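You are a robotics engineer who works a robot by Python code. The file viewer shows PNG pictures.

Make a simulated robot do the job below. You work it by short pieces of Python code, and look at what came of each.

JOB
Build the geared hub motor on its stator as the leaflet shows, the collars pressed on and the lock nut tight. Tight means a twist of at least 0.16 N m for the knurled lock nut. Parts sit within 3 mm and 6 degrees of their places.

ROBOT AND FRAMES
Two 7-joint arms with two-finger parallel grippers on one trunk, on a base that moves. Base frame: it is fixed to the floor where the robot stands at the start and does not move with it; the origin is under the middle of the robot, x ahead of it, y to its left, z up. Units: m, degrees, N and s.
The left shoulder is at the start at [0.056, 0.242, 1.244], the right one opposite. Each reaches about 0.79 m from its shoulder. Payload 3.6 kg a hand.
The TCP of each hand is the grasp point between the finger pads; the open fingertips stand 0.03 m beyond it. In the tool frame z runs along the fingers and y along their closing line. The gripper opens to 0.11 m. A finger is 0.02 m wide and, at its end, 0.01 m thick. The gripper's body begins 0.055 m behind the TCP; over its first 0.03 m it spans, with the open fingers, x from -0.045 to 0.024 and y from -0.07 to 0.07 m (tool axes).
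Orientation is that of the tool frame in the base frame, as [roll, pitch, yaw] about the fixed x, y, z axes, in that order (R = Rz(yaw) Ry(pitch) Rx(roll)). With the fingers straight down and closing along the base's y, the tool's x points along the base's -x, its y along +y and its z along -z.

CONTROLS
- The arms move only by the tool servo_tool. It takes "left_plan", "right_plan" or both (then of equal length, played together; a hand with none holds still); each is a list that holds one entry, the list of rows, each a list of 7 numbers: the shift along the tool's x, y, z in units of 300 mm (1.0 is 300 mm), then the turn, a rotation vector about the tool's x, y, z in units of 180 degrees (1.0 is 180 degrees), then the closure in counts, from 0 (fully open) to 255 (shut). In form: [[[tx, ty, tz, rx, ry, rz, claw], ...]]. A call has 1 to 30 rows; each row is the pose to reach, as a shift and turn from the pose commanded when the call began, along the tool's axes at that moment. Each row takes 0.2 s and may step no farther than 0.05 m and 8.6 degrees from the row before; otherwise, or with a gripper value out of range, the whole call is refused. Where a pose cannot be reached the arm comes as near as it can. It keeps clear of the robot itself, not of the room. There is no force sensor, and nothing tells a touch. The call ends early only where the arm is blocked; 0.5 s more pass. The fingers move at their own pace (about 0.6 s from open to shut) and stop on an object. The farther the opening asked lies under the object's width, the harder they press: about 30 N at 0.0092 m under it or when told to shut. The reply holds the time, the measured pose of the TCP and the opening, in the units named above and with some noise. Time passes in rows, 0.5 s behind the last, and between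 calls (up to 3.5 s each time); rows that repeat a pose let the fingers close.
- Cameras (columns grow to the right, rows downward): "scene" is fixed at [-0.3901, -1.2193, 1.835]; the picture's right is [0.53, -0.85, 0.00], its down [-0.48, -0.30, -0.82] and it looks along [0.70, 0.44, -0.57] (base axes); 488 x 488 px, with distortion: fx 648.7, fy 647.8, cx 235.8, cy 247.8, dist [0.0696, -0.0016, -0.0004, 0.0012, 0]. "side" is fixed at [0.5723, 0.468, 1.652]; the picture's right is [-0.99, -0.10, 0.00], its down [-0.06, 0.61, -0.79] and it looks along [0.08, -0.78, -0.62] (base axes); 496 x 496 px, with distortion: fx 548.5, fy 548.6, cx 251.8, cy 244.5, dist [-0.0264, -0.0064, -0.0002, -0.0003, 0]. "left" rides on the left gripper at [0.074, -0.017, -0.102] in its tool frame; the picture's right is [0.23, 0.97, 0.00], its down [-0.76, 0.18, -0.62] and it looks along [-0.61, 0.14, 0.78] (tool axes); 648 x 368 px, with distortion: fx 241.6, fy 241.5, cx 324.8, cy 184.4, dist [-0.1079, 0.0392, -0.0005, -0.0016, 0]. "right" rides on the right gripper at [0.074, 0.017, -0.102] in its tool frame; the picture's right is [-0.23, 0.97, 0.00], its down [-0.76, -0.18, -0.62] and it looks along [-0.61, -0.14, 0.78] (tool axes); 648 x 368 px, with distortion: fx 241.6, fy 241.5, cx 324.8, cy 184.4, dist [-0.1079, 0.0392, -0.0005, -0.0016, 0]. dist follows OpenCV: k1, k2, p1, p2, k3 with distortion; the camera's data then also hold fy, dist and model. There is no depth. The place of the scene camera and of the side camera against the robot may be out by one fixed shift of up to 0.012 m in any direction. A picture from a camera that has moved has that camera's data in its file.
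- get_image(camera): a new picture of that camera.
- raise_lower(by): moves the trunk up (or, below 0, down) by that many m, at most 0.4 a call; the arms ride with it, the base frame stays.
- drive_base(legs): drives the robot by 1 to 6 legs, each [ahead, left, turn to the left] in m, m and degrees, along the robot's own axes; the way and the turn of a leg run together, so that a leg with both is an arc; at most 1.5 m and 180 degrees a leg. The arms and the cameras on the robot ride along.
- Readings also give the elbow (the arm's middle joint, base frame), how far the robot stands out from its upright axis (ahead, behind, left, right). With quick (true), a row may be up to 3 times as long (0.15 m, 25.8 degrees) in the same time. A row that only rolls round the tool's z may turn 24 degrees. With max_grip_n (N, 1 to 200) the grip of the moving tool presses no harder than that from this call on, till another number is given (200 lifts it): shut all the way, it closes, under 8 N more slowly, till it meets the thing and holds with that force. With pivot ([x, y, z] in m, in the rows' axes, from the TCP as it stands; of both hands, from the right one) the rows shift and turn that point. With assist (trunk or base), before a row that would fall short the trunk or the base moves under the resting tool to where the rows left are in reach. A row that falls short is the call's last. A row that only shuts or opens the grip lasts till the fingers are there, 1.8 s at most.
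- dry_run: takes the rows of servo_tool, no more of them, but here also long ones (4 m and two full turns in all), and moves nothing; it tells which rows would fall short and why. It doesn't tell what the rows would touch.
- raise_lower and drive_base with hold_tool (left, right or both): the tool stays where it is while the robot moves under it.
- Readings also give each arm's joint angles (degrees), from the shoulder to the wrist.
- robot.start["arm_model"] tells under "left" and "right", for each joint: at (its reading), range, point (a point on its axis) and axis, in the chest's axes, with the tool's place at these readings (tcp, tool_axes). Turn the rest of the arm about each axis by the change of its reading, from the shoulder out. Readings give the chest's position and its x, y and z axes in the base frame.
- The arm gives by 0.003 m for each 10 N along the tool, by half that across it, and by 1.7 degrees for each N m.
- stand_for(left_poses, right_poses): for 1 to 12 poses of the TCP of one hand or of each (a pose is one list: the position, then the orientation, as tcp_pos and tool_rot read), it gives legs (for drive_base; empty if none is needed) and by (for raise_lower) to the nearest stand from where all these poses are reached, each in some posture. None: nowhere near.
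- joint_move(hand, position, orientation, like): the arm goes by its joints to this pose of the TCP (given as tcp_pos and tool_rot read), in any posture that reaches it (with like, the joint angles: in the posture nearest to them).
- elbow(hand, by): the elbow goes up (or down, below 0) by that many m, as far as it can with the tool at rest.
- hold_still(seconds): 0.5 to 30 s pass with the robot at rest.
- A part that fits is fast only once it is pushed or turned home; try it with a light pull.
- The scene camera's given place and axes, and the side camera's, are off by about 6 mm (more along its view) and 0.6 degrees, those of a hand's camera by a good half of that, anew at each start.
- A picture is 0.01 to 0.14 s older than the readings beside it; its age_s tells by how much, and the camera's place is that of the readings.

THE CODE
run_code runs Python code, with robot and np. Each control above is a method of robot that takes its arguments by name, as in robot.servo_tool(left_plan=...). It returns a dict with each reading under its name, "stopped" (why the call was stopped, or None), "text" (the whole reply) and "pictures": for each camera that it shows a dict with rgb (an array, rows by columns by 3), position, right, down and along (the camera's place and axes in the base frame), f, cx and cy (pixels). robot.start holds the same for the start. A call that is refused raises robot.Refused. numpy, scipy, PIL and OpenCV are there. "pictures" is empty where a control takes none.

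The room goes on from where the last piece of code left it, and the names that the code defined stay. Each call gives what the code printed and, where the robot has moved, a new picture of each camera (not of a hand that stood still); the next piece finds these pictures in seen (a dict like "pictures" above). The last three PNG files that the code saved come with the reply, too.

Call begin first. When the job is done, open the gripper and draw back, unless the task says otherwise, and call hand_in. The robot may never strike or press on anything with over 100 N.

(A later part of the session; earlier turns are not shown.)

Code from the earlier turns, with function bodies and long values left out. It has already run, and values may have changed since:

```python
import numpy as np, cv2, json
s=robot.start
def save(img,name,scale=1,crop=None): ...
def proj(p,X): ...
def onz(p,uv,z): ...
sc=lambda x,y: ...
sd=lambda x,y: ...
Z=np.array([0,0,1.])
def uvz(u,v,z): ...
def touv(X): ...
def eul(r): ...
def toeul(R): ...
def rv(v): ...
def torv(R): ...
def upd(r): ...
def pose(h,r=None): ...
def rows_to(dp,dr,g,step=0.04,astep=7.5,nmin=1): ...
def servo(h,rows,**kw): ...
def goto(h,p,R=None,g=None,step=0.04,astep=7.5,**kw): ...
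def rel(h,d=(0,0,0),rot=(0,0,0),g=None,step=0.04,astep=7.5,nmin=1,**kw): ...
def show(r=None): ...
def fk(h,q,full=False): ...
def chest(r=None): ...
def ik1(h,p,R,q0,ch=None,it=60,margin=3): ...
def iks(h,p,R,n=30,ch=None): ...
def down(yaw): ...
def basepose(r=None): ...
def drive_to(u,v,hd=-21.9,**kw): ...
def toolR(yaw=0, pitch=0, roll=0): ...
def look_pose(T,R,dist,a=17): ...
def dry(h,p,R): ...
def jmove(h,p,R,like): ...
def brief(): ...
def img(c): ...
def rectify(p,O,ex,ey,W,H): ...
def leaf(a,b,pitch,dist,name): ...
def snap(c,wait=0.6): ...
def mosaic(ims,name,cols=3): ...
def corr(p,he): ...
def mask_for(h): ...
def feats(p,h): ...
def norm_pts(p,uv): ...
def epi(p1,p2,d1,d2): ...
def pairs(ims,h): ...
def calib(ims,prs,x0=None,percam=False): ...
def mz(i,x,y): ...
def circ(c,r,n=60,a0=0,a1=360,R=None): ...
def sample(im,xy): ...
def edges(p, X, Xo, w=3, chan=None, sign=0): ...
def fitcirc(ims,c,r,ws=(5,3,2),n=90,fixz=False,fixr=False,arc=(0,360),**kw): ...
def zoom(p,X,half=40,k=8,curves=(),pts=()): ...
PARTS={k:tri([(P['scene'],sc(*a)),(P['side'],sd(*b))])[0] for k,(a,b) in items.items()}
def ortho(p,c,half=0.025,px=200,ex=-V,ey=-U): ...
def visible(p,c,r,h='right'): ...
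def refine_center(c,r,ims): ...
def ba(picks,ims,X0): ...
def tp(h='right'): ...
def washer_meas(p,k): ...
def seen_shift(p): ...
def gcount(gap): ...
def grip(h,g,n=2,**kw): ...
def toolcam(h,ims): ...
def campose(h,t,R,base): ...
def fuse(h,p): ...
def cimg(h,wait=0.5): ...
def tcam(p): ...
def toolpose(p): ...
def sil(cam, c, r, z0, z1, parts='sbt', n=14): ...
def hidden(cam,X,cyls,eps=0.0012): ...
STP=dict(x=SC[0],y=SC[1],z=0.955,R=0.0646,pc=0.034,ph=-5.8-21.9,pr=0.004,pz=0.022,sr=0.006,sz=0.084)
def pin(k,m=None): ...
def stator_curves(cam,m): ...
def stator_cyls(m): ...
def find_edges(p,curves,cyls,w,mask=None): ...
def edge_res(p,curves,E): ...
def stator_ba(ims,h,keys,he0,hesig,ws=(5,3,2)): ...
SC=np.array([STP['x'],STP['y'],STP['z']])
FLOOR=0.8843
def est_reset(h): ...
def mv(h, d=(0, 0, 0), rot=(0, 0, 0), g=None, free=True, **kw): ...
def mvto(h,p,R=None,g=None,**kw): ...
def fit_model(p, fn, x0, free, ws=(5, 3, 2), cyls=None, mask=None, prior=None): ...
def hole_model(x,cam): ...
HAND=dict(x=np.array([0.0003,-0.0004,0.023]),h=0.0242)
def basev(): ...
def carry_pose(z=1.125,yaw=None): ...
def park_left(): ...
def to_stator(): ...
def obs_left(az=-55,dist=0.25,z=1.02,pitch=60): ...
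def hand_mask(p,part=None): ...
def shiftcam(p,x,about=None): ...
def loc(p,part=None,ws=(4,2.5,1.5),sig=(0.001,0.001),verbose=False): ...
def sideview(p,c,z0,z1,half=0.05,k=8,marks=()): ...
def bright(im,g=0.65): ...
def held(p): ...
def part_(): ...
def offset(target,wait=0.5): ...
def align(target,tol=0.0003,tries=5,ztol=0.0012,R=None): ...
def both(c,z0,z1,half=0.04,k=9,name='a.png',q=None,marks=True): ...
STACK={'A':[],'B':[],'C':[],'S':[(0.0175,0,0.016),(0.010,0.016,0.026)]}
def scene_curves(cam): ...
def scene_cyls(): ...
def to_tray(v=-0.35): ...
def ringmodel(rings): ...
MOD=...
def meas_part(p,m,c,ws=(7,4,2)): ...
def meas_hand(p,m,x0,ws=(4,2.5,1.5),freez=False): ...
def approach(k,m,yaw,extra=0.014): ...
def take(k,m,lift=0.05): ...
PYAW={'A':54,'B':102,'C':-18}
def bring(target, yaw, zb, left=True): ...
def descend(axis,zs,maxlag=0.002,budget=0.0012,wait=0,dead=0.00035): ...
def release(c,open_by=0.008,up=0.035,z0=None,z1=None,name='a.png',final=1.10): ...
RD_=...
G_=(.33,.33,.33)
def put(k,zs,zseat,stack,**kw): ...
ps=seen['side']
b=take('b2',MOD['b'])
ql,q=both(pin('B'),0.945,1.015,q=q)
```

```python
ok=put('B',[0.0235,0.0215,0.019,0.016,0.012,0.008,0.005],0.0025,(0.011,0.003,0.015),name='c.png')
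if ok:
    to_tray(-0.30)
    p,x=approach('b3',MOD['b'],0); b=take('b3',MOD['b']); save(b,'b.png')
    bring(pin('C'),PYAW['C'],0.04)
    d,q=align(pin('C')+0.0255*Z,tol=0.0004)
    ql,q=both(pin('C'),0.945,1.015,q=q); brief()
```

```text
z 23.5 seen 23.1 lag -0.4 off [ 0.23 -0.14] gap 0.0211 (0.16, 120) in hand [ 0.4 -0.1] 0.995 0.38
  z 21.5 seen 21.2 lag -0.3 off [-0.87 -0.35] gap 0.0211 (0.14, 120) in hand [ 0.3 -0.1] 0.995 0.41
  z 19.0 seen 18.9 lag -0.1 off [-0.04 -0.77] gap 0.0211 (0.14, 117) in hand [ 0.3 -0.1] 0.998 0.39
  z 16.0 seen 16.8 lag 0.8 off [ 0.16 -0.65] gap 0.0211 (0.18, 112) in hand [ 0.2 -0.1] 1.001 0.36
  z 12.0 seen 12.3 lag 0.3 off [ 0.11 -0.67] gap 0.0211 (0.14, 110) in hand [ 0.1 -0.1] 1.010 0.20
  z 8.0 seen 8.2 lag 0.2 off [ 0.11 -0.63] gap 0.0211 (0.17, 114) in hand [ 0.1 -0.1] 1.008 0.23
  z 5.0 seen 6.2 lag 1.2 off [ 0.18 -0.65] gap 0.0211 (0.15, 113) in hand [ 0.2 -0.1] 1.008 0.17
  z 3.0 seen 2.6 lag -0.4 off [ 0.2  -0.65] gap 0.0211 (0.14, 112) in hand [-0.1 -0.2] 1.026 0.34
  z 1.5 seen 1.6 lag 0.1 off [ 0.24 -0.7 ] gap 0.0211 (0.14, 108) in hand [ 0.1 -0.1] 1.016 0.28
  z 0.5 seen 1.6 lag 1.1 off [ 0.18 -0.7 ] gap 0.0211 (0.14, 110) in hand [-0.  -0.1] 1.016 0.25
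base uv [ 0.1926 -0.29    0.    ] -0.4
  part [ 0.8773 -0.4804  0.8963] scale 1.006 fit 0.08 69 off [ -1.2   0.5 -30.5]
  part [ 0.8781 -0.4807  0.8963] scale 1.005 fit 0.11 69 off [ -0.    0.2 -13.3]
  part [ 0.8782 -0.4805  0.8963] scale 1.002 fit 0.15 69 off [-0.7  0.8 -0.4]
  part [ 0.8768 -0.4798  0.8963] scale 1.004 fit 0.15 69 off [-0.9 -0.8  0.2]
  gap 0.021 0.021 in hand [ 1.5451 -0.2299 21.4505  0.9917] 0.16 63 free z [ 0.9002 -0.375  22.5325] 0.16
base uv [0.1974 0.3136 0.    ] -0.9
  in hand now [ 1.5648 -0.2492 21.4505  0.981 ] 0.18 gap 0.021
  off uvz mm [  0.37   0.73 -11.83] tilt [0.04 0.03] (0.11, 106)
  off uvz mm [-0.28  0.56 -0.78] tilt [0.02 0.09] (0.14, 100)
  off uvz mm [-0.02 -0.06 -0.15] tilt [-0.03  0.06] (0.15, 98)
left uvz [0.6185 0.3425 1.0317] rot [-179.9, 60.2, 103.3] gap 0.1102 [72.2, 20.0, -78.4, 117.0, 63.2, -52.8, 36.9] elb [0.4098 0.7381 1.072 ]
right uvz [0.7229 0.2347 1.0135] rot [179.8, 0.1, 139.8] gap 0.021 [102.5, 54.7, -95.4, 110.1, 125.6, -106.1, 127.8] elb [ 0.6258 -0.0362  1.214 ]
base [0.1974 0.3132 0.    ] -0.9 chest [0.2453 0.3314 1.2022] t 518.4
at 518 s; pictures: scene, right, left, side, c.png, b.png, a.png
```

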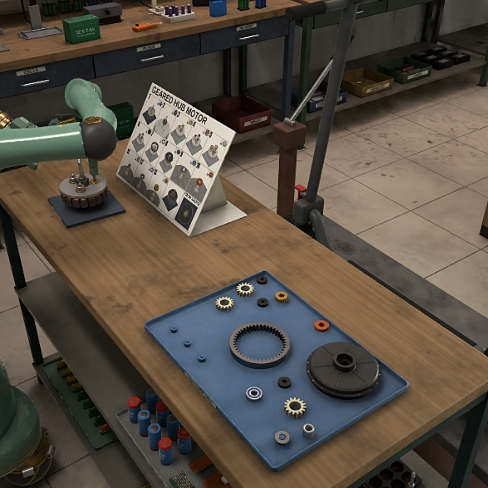

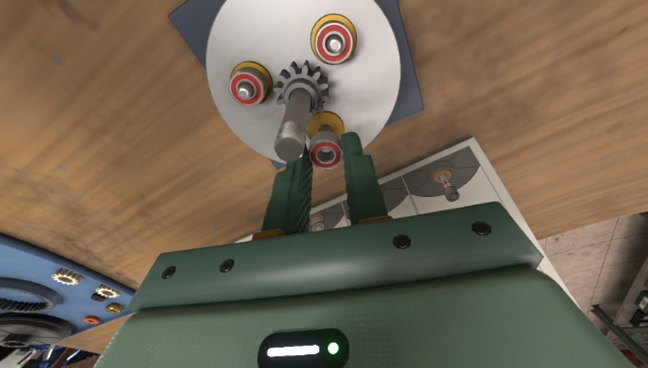

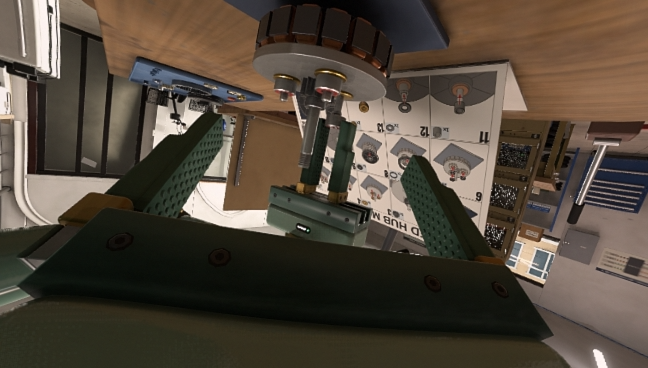

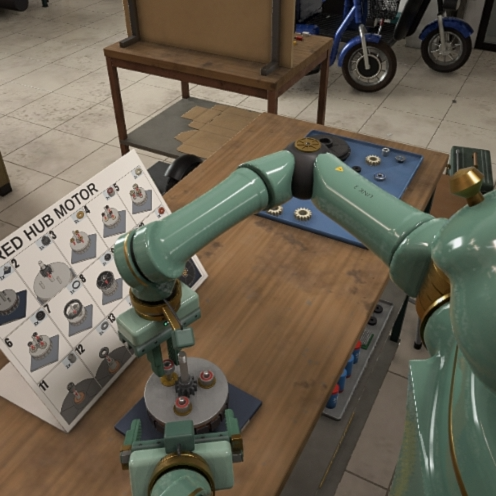

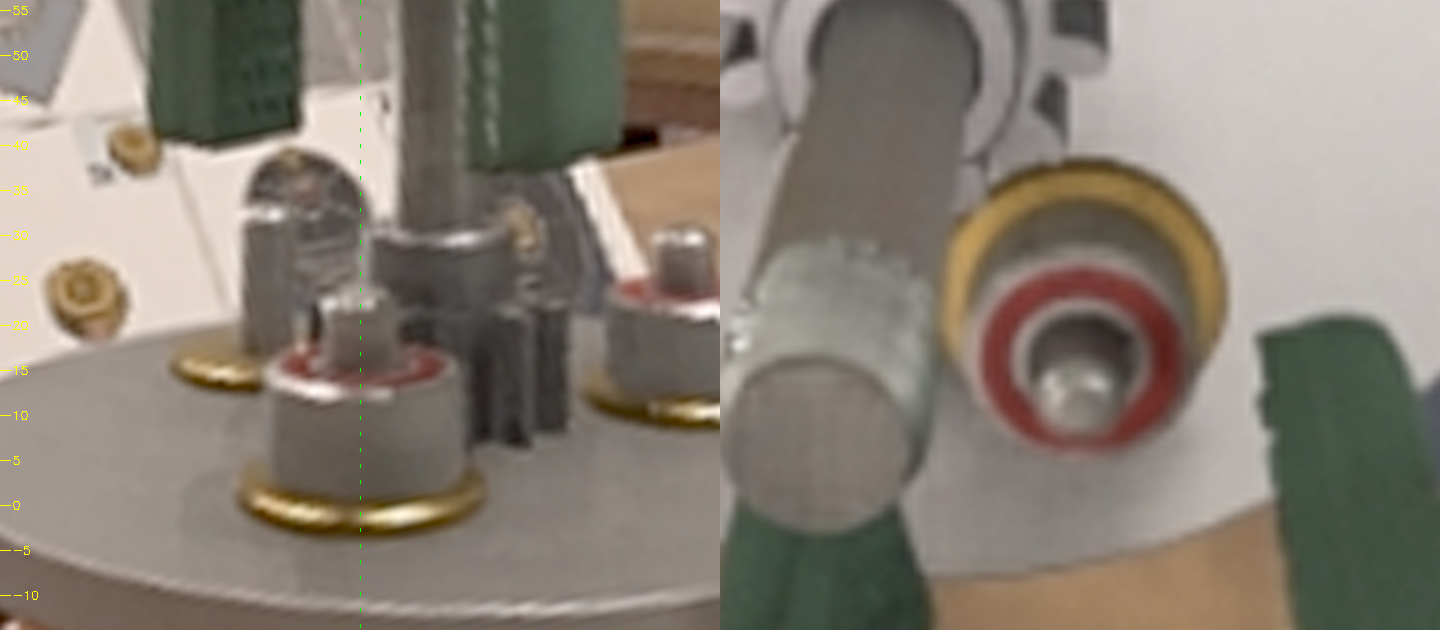

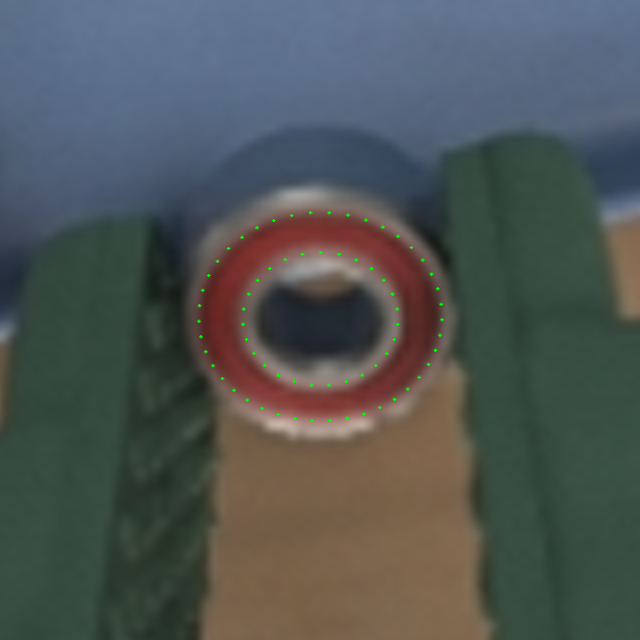

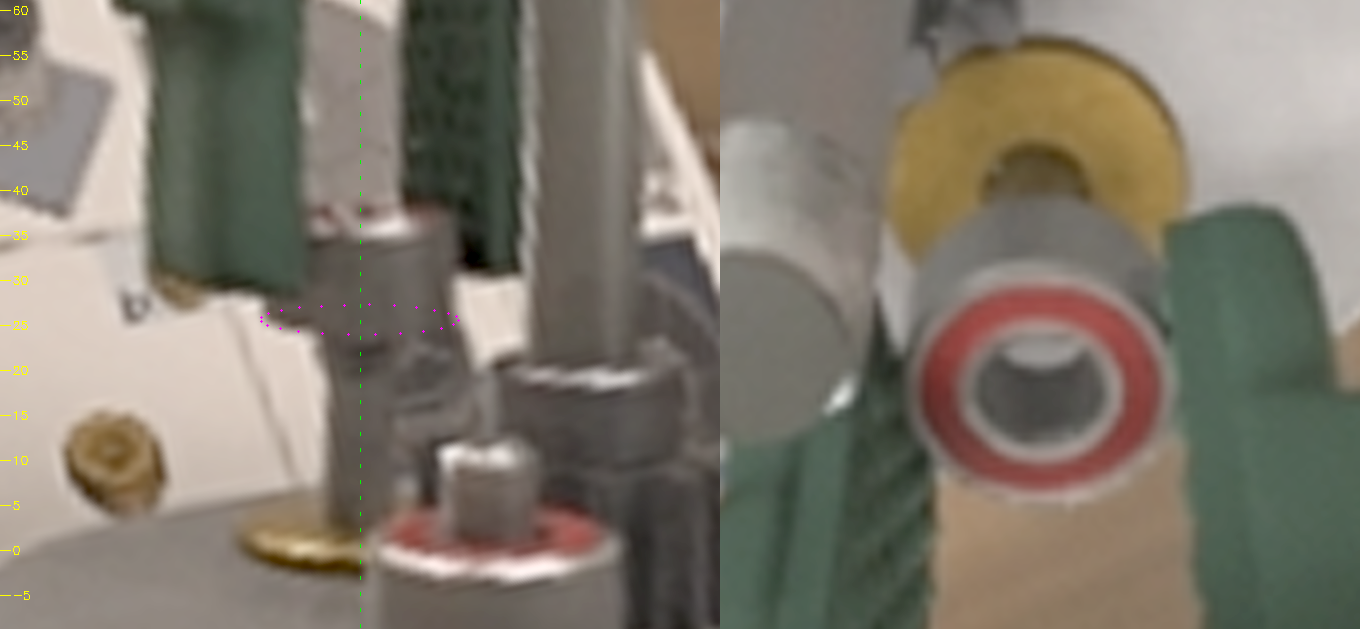

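```python
ok=put('C',[0.0235,0.0215,0.019,0.016,0.012,0.008,0.005],0.0025,(0.011,0.003,0.015),name='c.png')
def phase(p,c,N,r0,r1,chan=G_,mask=None,cyls=None):
    # angle (deg, about +z of the frame) of a bright tooth, modulo the pitch
    a=np.radians(np.arange(0,360,1.0)); rr=np.linspace(r0,r1,5)
    X=np.array(c)+np.stack([np.outer(rr,np.cos(a)),np.outer(rr,np.sin(a)),np.zeros((5,360))],-1).reshape(-1,3); uv=proj(p,X)
    v=(sample(p['rgb'].astype(float),uv)@np.array(chan,float)).reshape(5,360).mean(0); ok=(uv.min(1)>1)&(uv[:,0]<646)&(uv[:,1]<366)
    if mask is not None: ok&=mask[np.clip(uv[:,1].astype(int),0,367),np.clip(uv[:,0].astype(int),0,647)]>0
    if cyls: ok&=~hidden(p['position'],X,cyls)
    ok=ok.reshape(5,360).all(0); from scipy.ndimage import gaussian_filter1d as g1
    w=g1(ok*1.,360/N*0.6,mode='wrap'); v=v-g1(v*ok,360/N*0.6,mode='wrap')/(w+1e-6); z=np.sum(v*ok*np.exp(1j*N*a))
    return float(np.degrees(np.angle(z))/N%(360/N)),float(abs(z)/ok.sum()*2),int(ok.sum())
def teeth(c,N,ph,r0,r1):
    return np.concatenate([np.array(c)+np.outer(np.linspace(r0,r1,3),[np.cos(a),np.sin(a),0]) for a in np.radians(ph+np.arange(N)*360/N)])
if ok:
    SUNV=[]
    for yaw in(-18,54,110):
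        R=toolR(yaw,0); goto('right',np.r_[SC[:2],1.085]-0.03*R[:,0],R,g=gcount(0.09)); est_reset('right'); SUNV.append(loc(cimg('right')))
    mosaic([ortho(q,SC+0.016*Z,0.05,600) for q in SUNV],'b.png',3)
```

```text
z 23.5 seen 24.7 lag 1.2 off [-0.42 -0.43] gap 0.021 (0.14, 100) in hand [0. 0.] 0.980 0.19
  z 21.5 seen 22.2 lag 0.7 off [ 0.14 -0.44] gap 0.021 (0.12, 102) in hand [ 0. -0.] 0.981 0.17
  z 19.0 seen 19.3 lag 0.3 off [ 0.22 -0.42] gap 0.021 (0.11, 100) in hand [-0.1 -0. ] 0.983 0.19
  z 16.0 seen 16.8 lag 0.8 off [ 0.2  -0.23] gap 0.021 (0.09, 97) in hand [-0.1 -0. ] 0.986 0.18
  z 12.0 seen 12.3 lag 0.3 off [ 0.21 -0.21] gap 0.021 (0.12, 101) in hand [-0.2  0. ] 0.988 0.20
  z 8.0 seen 8.6 lag 0.6 off [ 0.2  -0.25] gap 0.021 (0.13, 101) in hand [-0.2  0. ] 0.989 0.19
  z 5.0 seen 6.0 lag 1.0 off [ 0.45 -0.51] gap 0.021 (0.12, 97) in hand [-0.2  0. ] 0.990 0.20
  z 3.0 seen 3.4 lag 0.4 off [ 0.3  -0.38] gap 0.021 (0.1, 95) in hand [-0.3  0. ] 1.001 0.30
  z 1.5 seen 3.3 lag 1.8 off [ 0.26 -0.39] gap 0.021 (0.11, 94) in hand [-0.3  0. ] 1.000 0.31
  held up
at 536 s; pictures: scene, right, side, c.png, b.png
```

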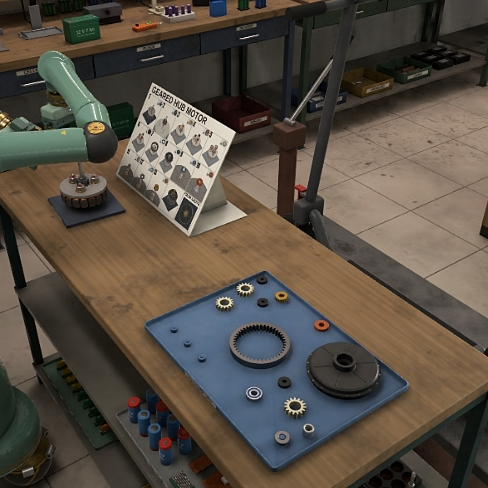

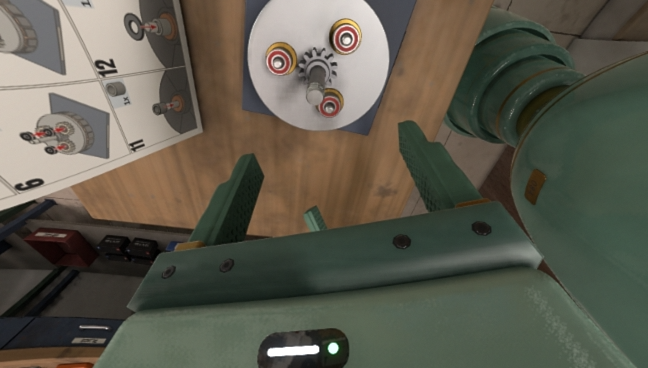

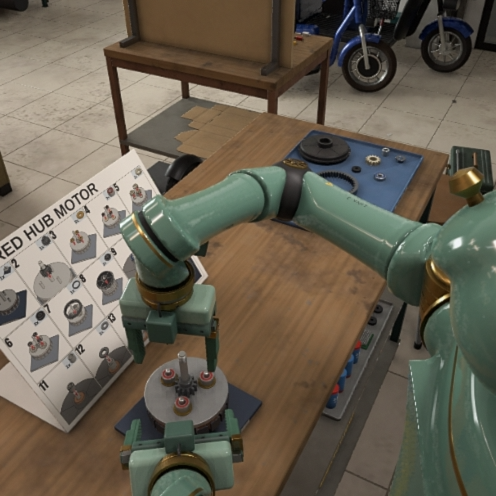

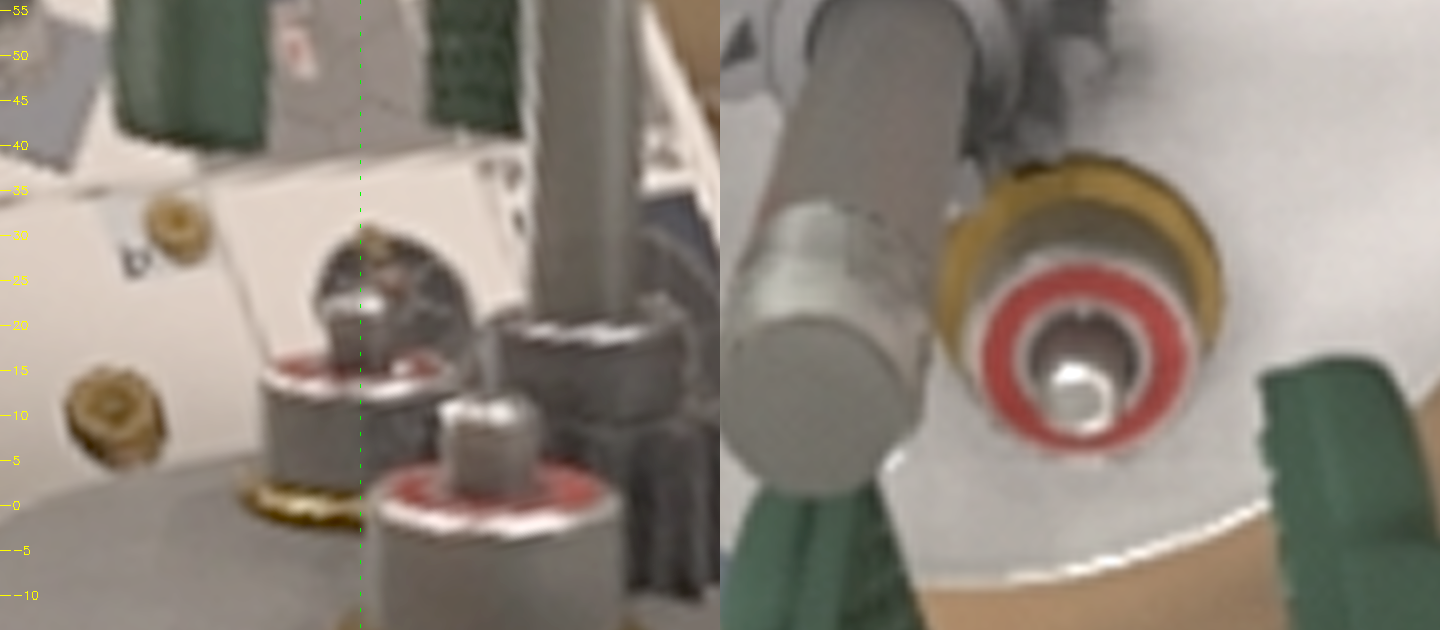

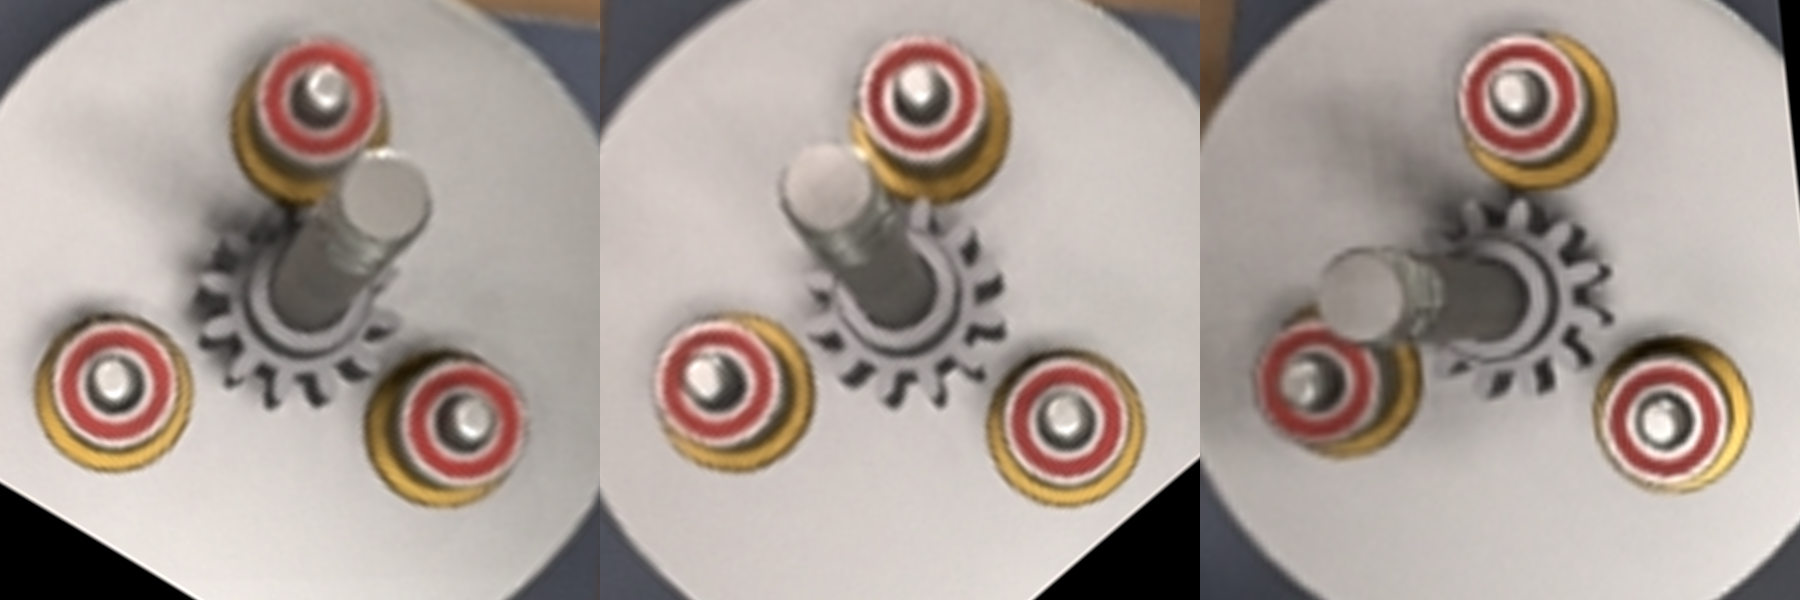

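```python
def arcmask(p,c,half=65,R=0.03):
    d=p['position']-c; ph=np.degrees(np.arctan2(d[1],d[0])); m=np.zeros((368,648),np.uint8)
    cv2.fillPoly(m,[proj(p,np.vstack([[c],circ(c,R,20,ph-half,ph+half)])).round().astype(np.int32)],255); return m
tiles=[]
for q in SUNV:
    c=SC+0.016*Z; ph=phase(q,c,12,0.0125,0.0145,mask=arcmask(q,c,75)); print((ph[0]+21.9)%30,ph)
    tiles.append(zoom(q,c,30,10,[teeth(c,12,ph[0],0.012,0.017)]))
mosaic(tiles,'a.png',3)
to_tray(-0.25); IM=[]
k='g1'
for yaw,pitch,z in ((60,30,0.965),(60,0,0.955),(20,0,0.955),(-20,0,0.955)):
    R=toolR(yaw,pitch); r=goto('right',np.r_[PARTS[k][:2],z]+0.1*np.sin(np.radians(pitch))*toolR(yaw,0)[:,0],R,g=gcount(0.06)); IM.append(cimg('right'))
x,e,n=fitcirc(IM,PARTS[k],0.0115,chan=(.5,.5,0),sign=1); print(touv(x[:3]),x[3],e,n)
for p in IM: print(phase(p,x[:3],15,0.0165,0.02,chan=(.7,.5,-.2),mask=hand_mask(p)))
mosaic([zoom(p,PARTS[k],(45,40),8,[circ(x[:3],x[3],24),circ(x[:3],0.02125,48),circ(np.r_[x[:2],FLOOR],0.02125,48)]) for p in IM],'b.png',2)
```

```text
19.644962744482072 (27.744962744482077, 53.4471735549566, 157)
18.793703219384355 (26.893703219384353, 48.320424652652584, 157)
17.399727414997123 (25.499727414997125, 55.00386117120897, 155)
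base uv [ 0.1893 -0.2453  0.    ] -0.5
[ 0.7483 -0.3523  0.8967] 0.011134063791432627 0.3234553072888582 360
(21.01292659270623, 71.48285206347762, 360)
(20.908068476546337, 73.44988290121928, 360)
(21.113696924875796, 76.58596913608693, 360)
(21.1657790976139, 70.53940142990328, 360)
at 553 s; pictures: scene, right, left, side, a.png, b.png
```

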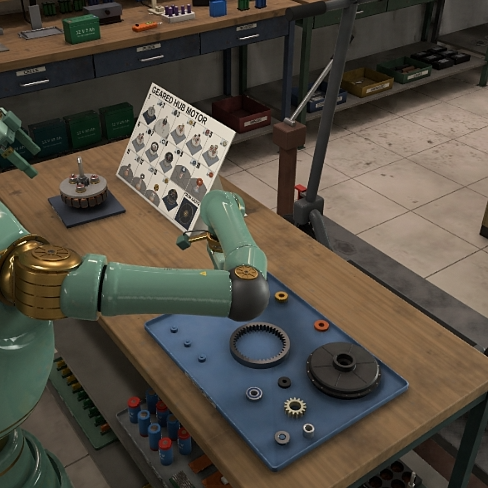

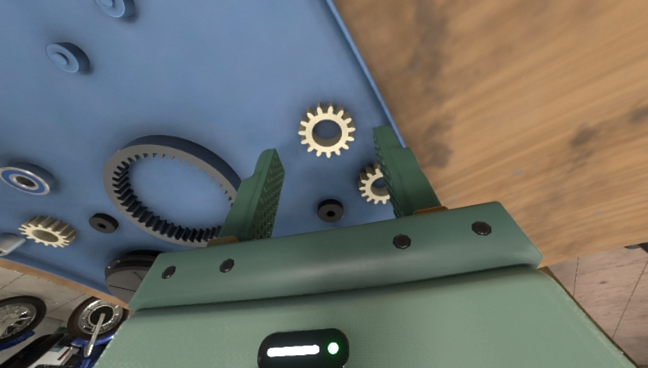

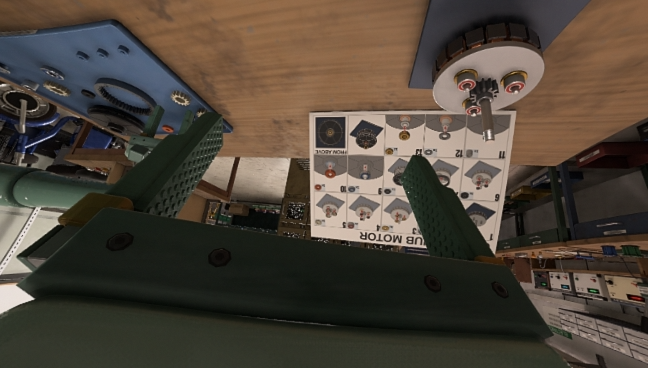

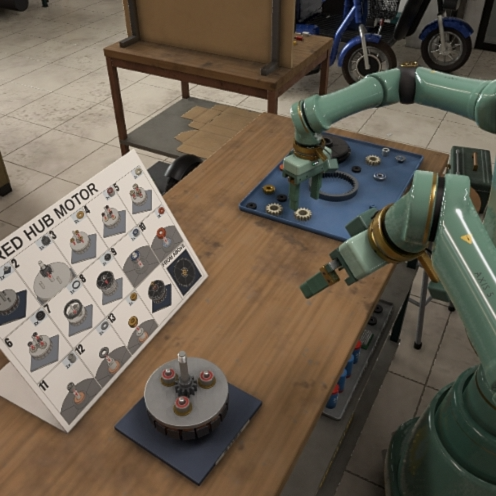

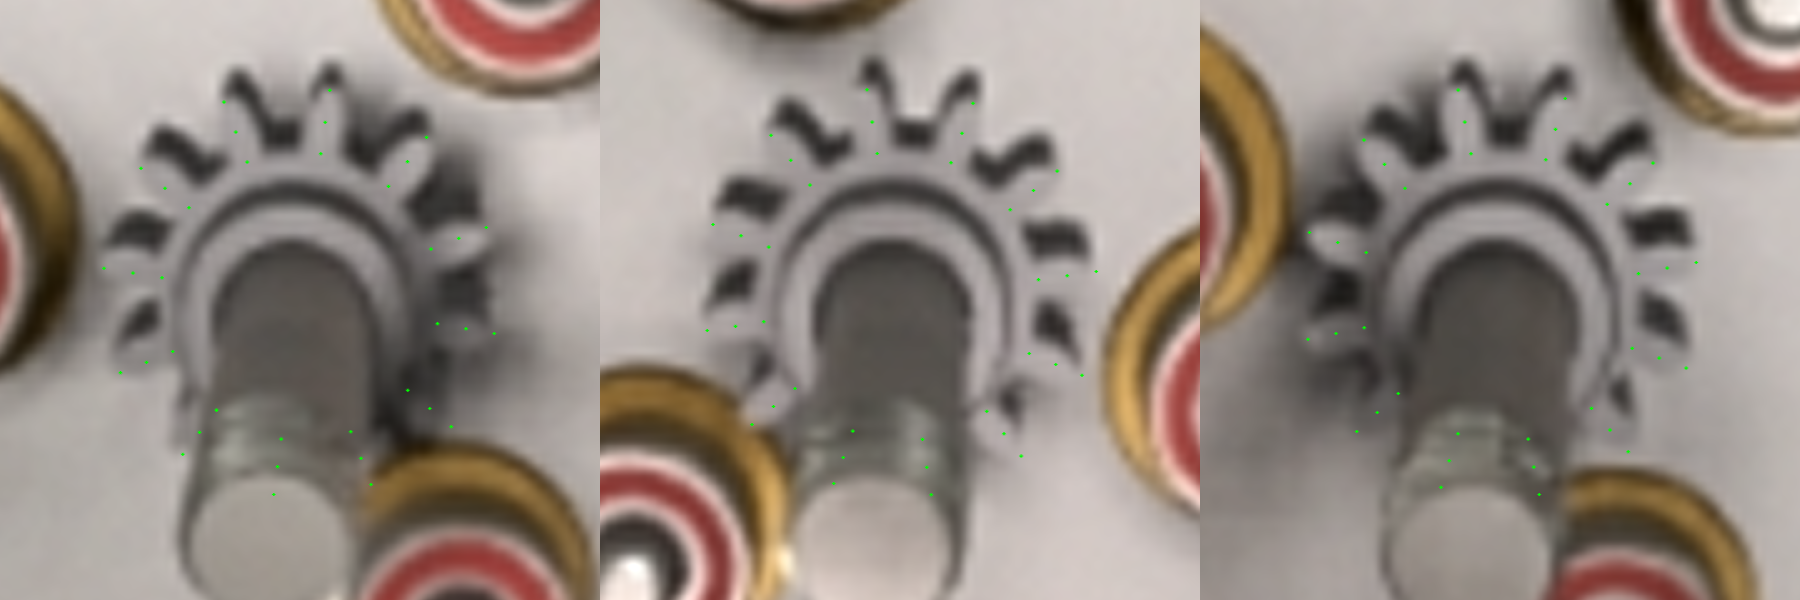

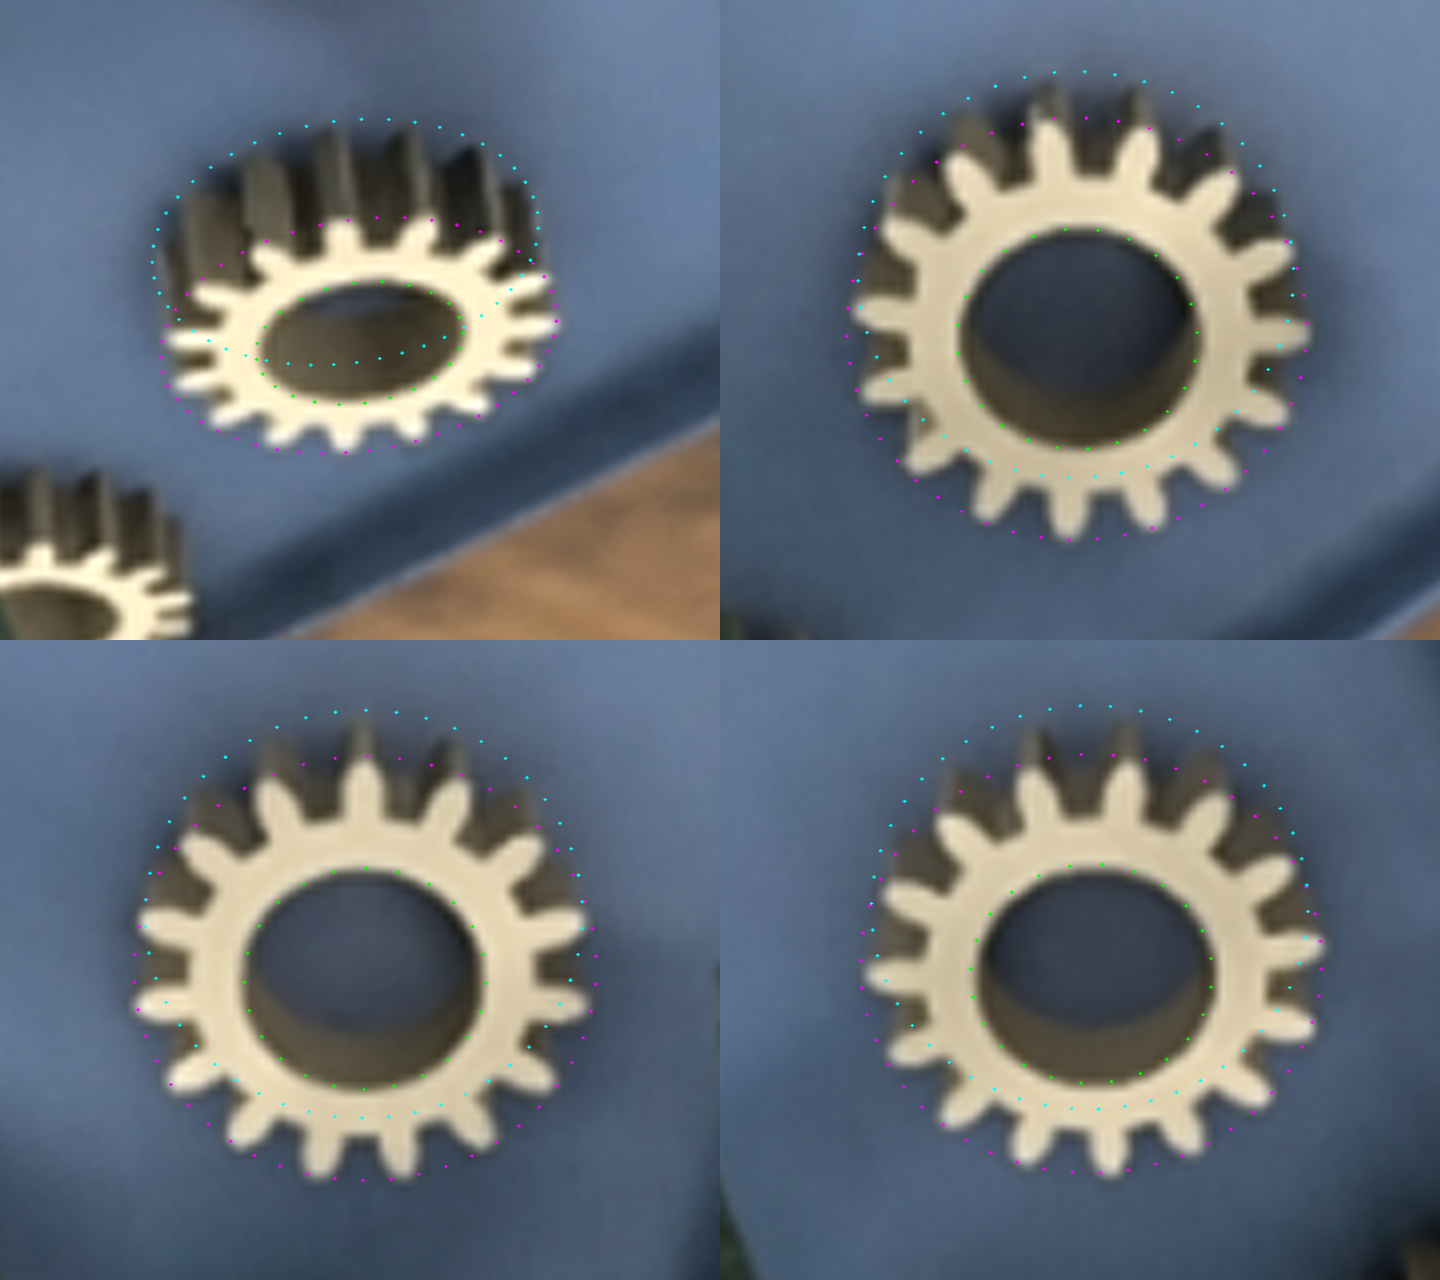

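```python
GC=(.7,.5,-.2)
MOD['g']=dict(fn=ringmodel([(0.0112,0,dict(chan=(.5,.5,0),sign=1))]),r=0.021,h=0.0118,top=0.8961,tz=0.0215,N=15)
def wrap(a,P): return (a+P/2)%P-P/2
def pick_gear(k,yaw0):
    c=PARTS[k]
    if pose('right')[0][2]<0.985: mv('right',(0,0,0.99-pose('right')[0][2]))
    goto('right',np.r_[c[:2],0.99],toolR(yaw0,0),g=gcount(0.056)); goto('right',np.r_[c[:2],0.95],toolR(yaw0,0))
    p=cimg('right'); x,e,n=meas_part(p,MOD['g'],c); PARTS[k][:2]=x[:2]; ph=phase(p,x[:3],15,0.0165,0.02,chan=GC,mask=hand_mask(p))
    yaw=yaw0+wrap(ph[0]-(68.1+yaw0),24); print('phase',ph,'yaw',yaw); est_reset('right')
    p,x=approach(k,MOD['g'],yaw,extra=0.012); return take(k,MOD['g'])
def hand_phase(q):
    # world angle of a tooth of the held planet
    t,R=toolpose(q); return phase(q,t+R@HAND['x'],15,0.0165,0.02,chan=GC,mask=hand_mask(q))
def planet_target(sunph,k):
    th=STP['ph']+{'C':0,'B':120,'A':240}[k]; return (th+180-0.8*wrap(sunph-th,30)+12)%24
SUNPH=26.7
def gear_over(k):
    want=planet_target(SUNPH,k); yaw=PYAW[k]+wrap(want-(68.1+PYAW[k]),24); print('yaw',yaw)
    bring(pin(k),yaw,0.04)
    for i in range(2):
        d,q=offset(pin(k)); ph=hand_phase(q); err=wrap(want-ph[0],24); print('  tooth angle',ph,'want',want,'err',err)
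        if abs(err)<0.5: break
        mv('right',(0,0,0),(0,0,err))
    d,q=align(pin(k)+0.019*Z,tol=0.0004); print(hand_phase(q)); return q
b=pick_gear('g1',49); save(b,'b.png')
q=gear_over('A')
ql,q=both(pin('A'),0.945,1.015,q=q); brief()
save(zoom(q,pin('A')+0.02*Z,55,8,[teeth(SC+0.016*Z,12,SUNPH,0.012,0.017)]),'c.png')
```

```text
phase (21.088156931927784, 72.2193553607344, 360) yaw 48.98815693192779
  part [ 0.7489 -0.3531  0.8961] scale 0.998 fit 0.04 50 off [ -2.1   0.7 -31.3]
  part [ 0.748  -0.3525  0.8961] scale 0.999 fit 0.04 50 off [ -0.3  -0.3 -14. ]
  part [ 0.7488 -0.3524  0.8961] scale 0.998 fit 0.06 50 off [-0.2  0.9  0.7]
  part [ 0.7487 -0.3531  0.8961] scale 0.997 fit 0.06 50 off [ 0.2 -0.1 -0. ]
  gap 0.0404 0.0404 in hand [ 0.3673 -0.4425 21.438   1.0025] 0.04 50 free z [ 0.5615 -0.3989 21.119 ] 0.04
yaw 52.077143075806276
base uv [0.1822 0.3297 0.    ] 0.1
  in hand now [ 0.3297 -0.4656 21.438   1.0027] 0.04 gap 0.0404
  tooth angle (23.04165080924088, 29.509718312164416, 241) want 0.17714307580627064 err 1.1354922665653895
  tooth angle (0.23283016550175767, 33.24928429093499, 241) want 0.17714307580627064 err -0.0556870896954873
  off uvz mm [  0.3   -1.56 -20.36] tilt [-0.26  0.09] (0.14, 104)
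  off uvz mm [ 0.91  0.62 -0.52] tilt [ 0.17 -0.26] (0.17, 85)
  off uvz mm [-0.34 -0.21 -0.02] tilt [0.02 0.38] (0.14, 88)
  off uvz mm [-0.12  0.56  0.45] tilt [ 0.08 -0.33] (0.16, 85)
  off uvz mm [-0.08  0.64 -0.47] tilt [-0.07  0.31] (0.15, 86)
(0.4821922845553417, 42.56126881779881, 240)
left uvz [0.6166 0.3399 1.0328] rot [-180.0, 60.0, 103.4] gap 0.1102 [73.8, 14.2, -79.3, 110.9, 64.1, -52.1, 35.7] elb [0.4001 0.7289 1.0776]
right uvz [0.6677 0.2112 1.0077] rot [-179.8, 0.3, -149.2] gap 0.0404 [84.0, 65.6, -74.2, 122.7, 126.3, -117.8, 65.0] elb [ 0.5784 -0.0644  1.1688]
base [0.1822 0.3296 0.    ] 0.1 chest [0.2272 0.3497 1.2017] t 584.6
at 585 s; pictures: scene, right, left, side, b.png, a.png, c.png
```

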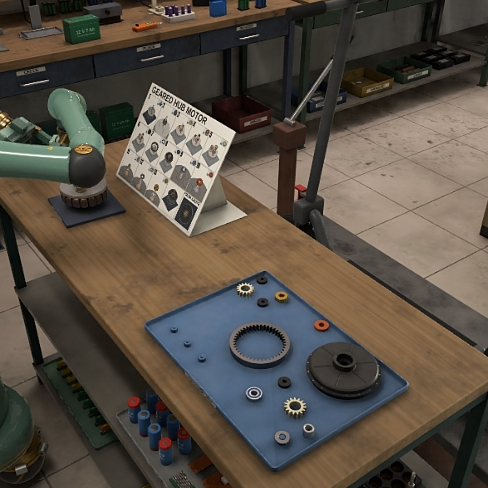

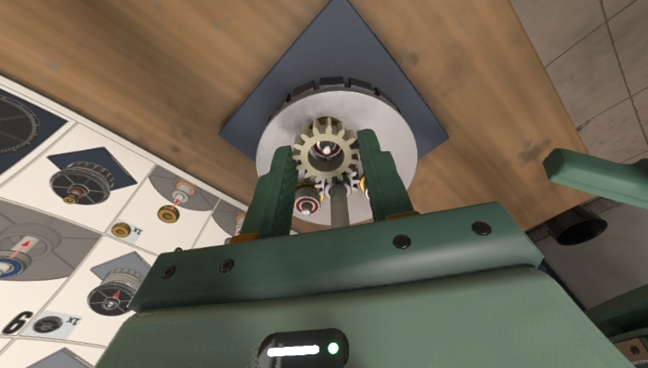

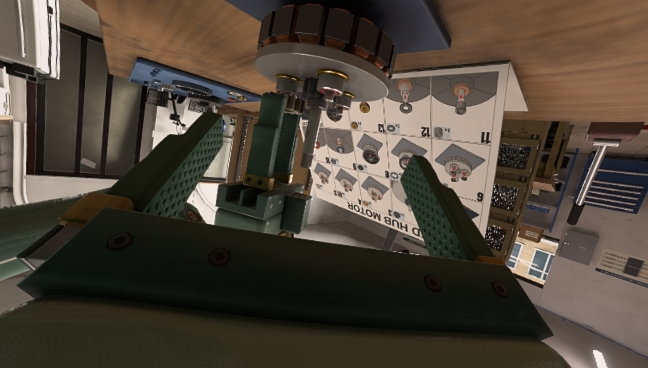

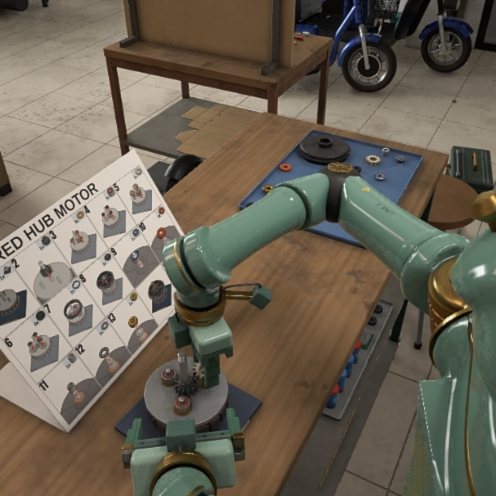

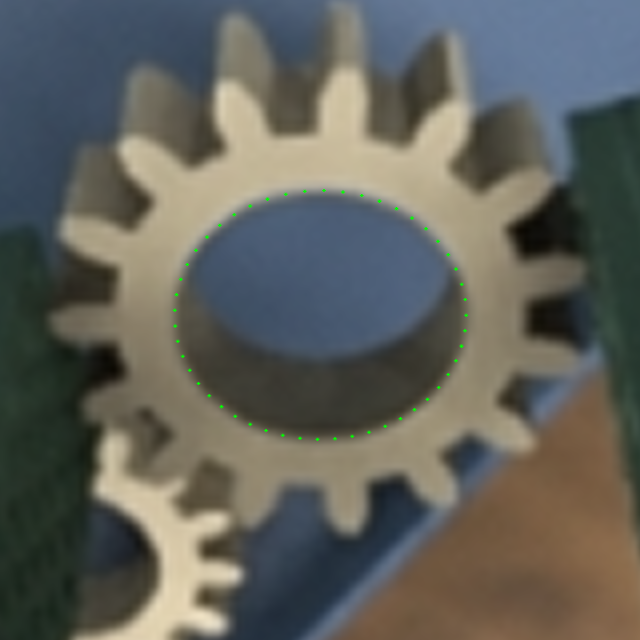

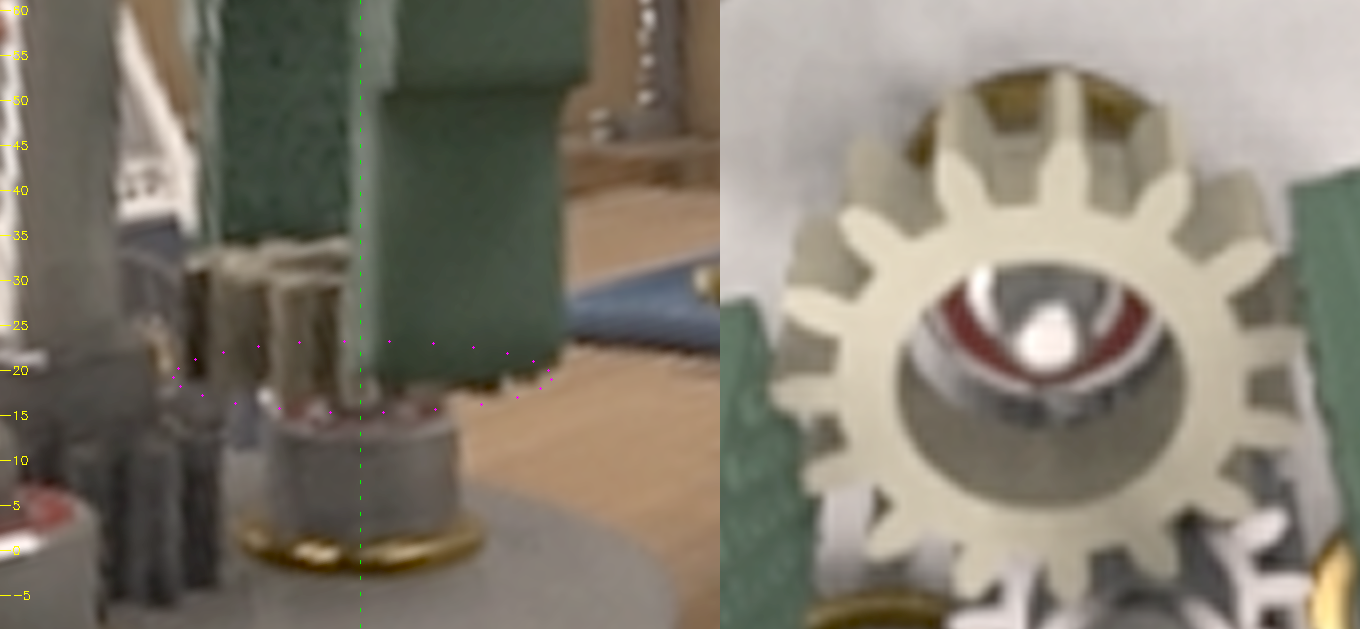

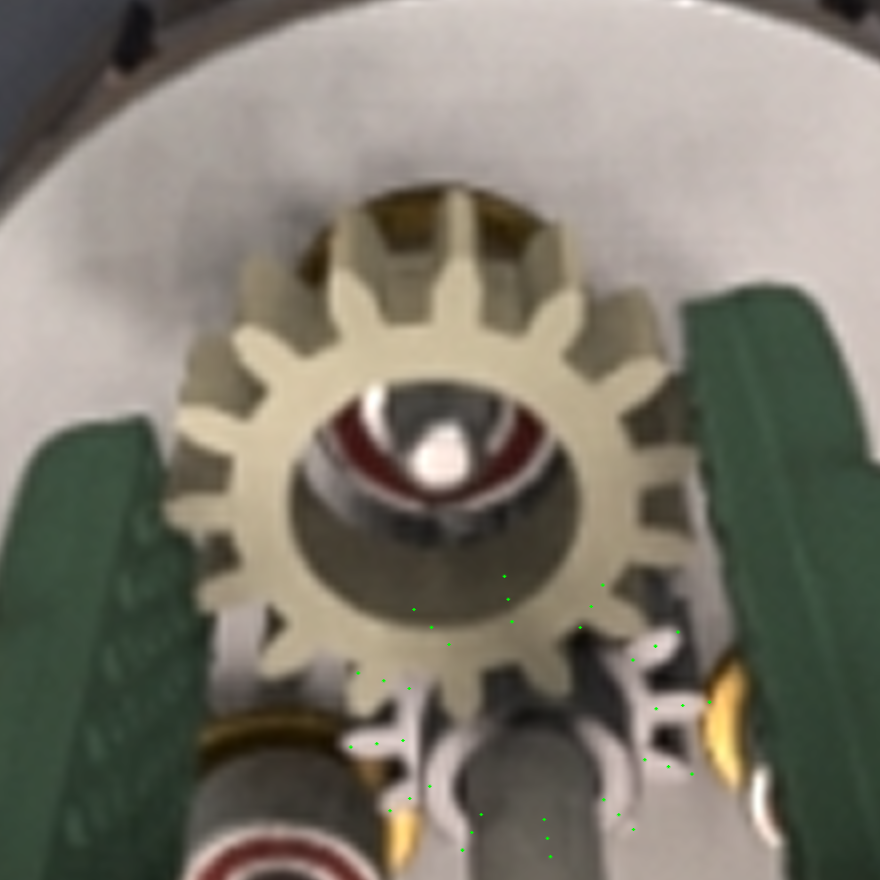

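```python
def align(target,tol=0.0004,tries=5,ztol=0.0012):
    for i in range(tries):
        d,q=offset(target); Rt=toolpose(q)[1]; tilt=np.degrees(np.cross(Rt[:,2],-Z))
        print('  off uvz mm',(touv(d)*1e3).round(2),'tilt',touv(tilt)[:2].round(2),q['fit'])
        if (np.linalg.norm(d[:2])<tol and abs(d[2])<ztol and np.linalg.norm(tilt)<0.5) or i==tries-1: break
        rot=tilt*0.6 if np.linalg.norm(tilt)>(0.3 if i==0 else 0.5) else np.zeros(3)
        lever=held(q)[0]-toolpose(q)[0]
        mv('right',d*(1 if np.linalg.norm(d)>0.002 else 0.7)-np.cross(np.radians(rot),lever),rot)
    return d,q
d,q=align(pin('A')+0.018*Z)
lag,q=descend(pin('A'),[0.0165,0.015,0.0135,0.012,0.010,0.0075,0.005]); print(hand_phase(q))
ql,q=both(pin('A'),0.945,1.015,q=q)
```

```text
off uvz mm [-0.05  0.59 -1.46] tilt [-0.06  0.31] (0.14, 87)
  off uvz mm [-0.4  -0.02  0.26] tilt [-0.03  0.32] (0.16, 86)
  off uvz mm [-0.42 -0.01  0.24] tilt [-0.03  0.33] (0.16, 86)
  off uvz mm [ 0.54  0.17 -0.3 ] tilt [-0.05  0.34] (0.15, 85)
  off uvz mm [ 0.53  0.08 -0.11] tilt [-0.06  0.34] (0.15, 84)
  z 16.5 seen 16.4 lag -0.1 off [ 0.14 -0.21] gap 0.0404 (0.14, 83) in hand [-0. -0.] 1.001 0.05
  z 15.0 seen 14.9 lag -0.1 off [ 0.37 -0.87] gap 0.0404 (0.15, 82) in hand [-0.  0.] 1.002 0.04
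  z 13.5 seen 14.1 lag 0.6 off [ 0.14 -0.26] gap 0.0404 (0.14, 80) in hand [-0.  0.] 1.002 0.04
  z 12.0 seen 11.9 lag -0.1 off [-0.52  0.36] gap 0.0404 (0.16, 77) in hand [0.1 0. ] 1.005 0.09
  z 10.0 seen 10.6 lag 0.6 off [-0.15  0.01] gap 0.0404 (0.15, 76) in hand [0. 0.] 1.003 0.05
  z 7.5 seen 7.5 lag 0.0 off [-0.44 -0.66] gap 0.0404 (0.14, 74) in hand [-0. -0.] 1.001 0.07
  z 5.0 seen 5.7 lag 0.7 off [-0.31  0.43] gap 0.0404 (0.19, 70) in hand [-0.5 -0.2] 0.970 0.23
(0.2993546994730943, 41.29914524180756, 240)
at 593 s; pictures: scene, right, side, a.png
```

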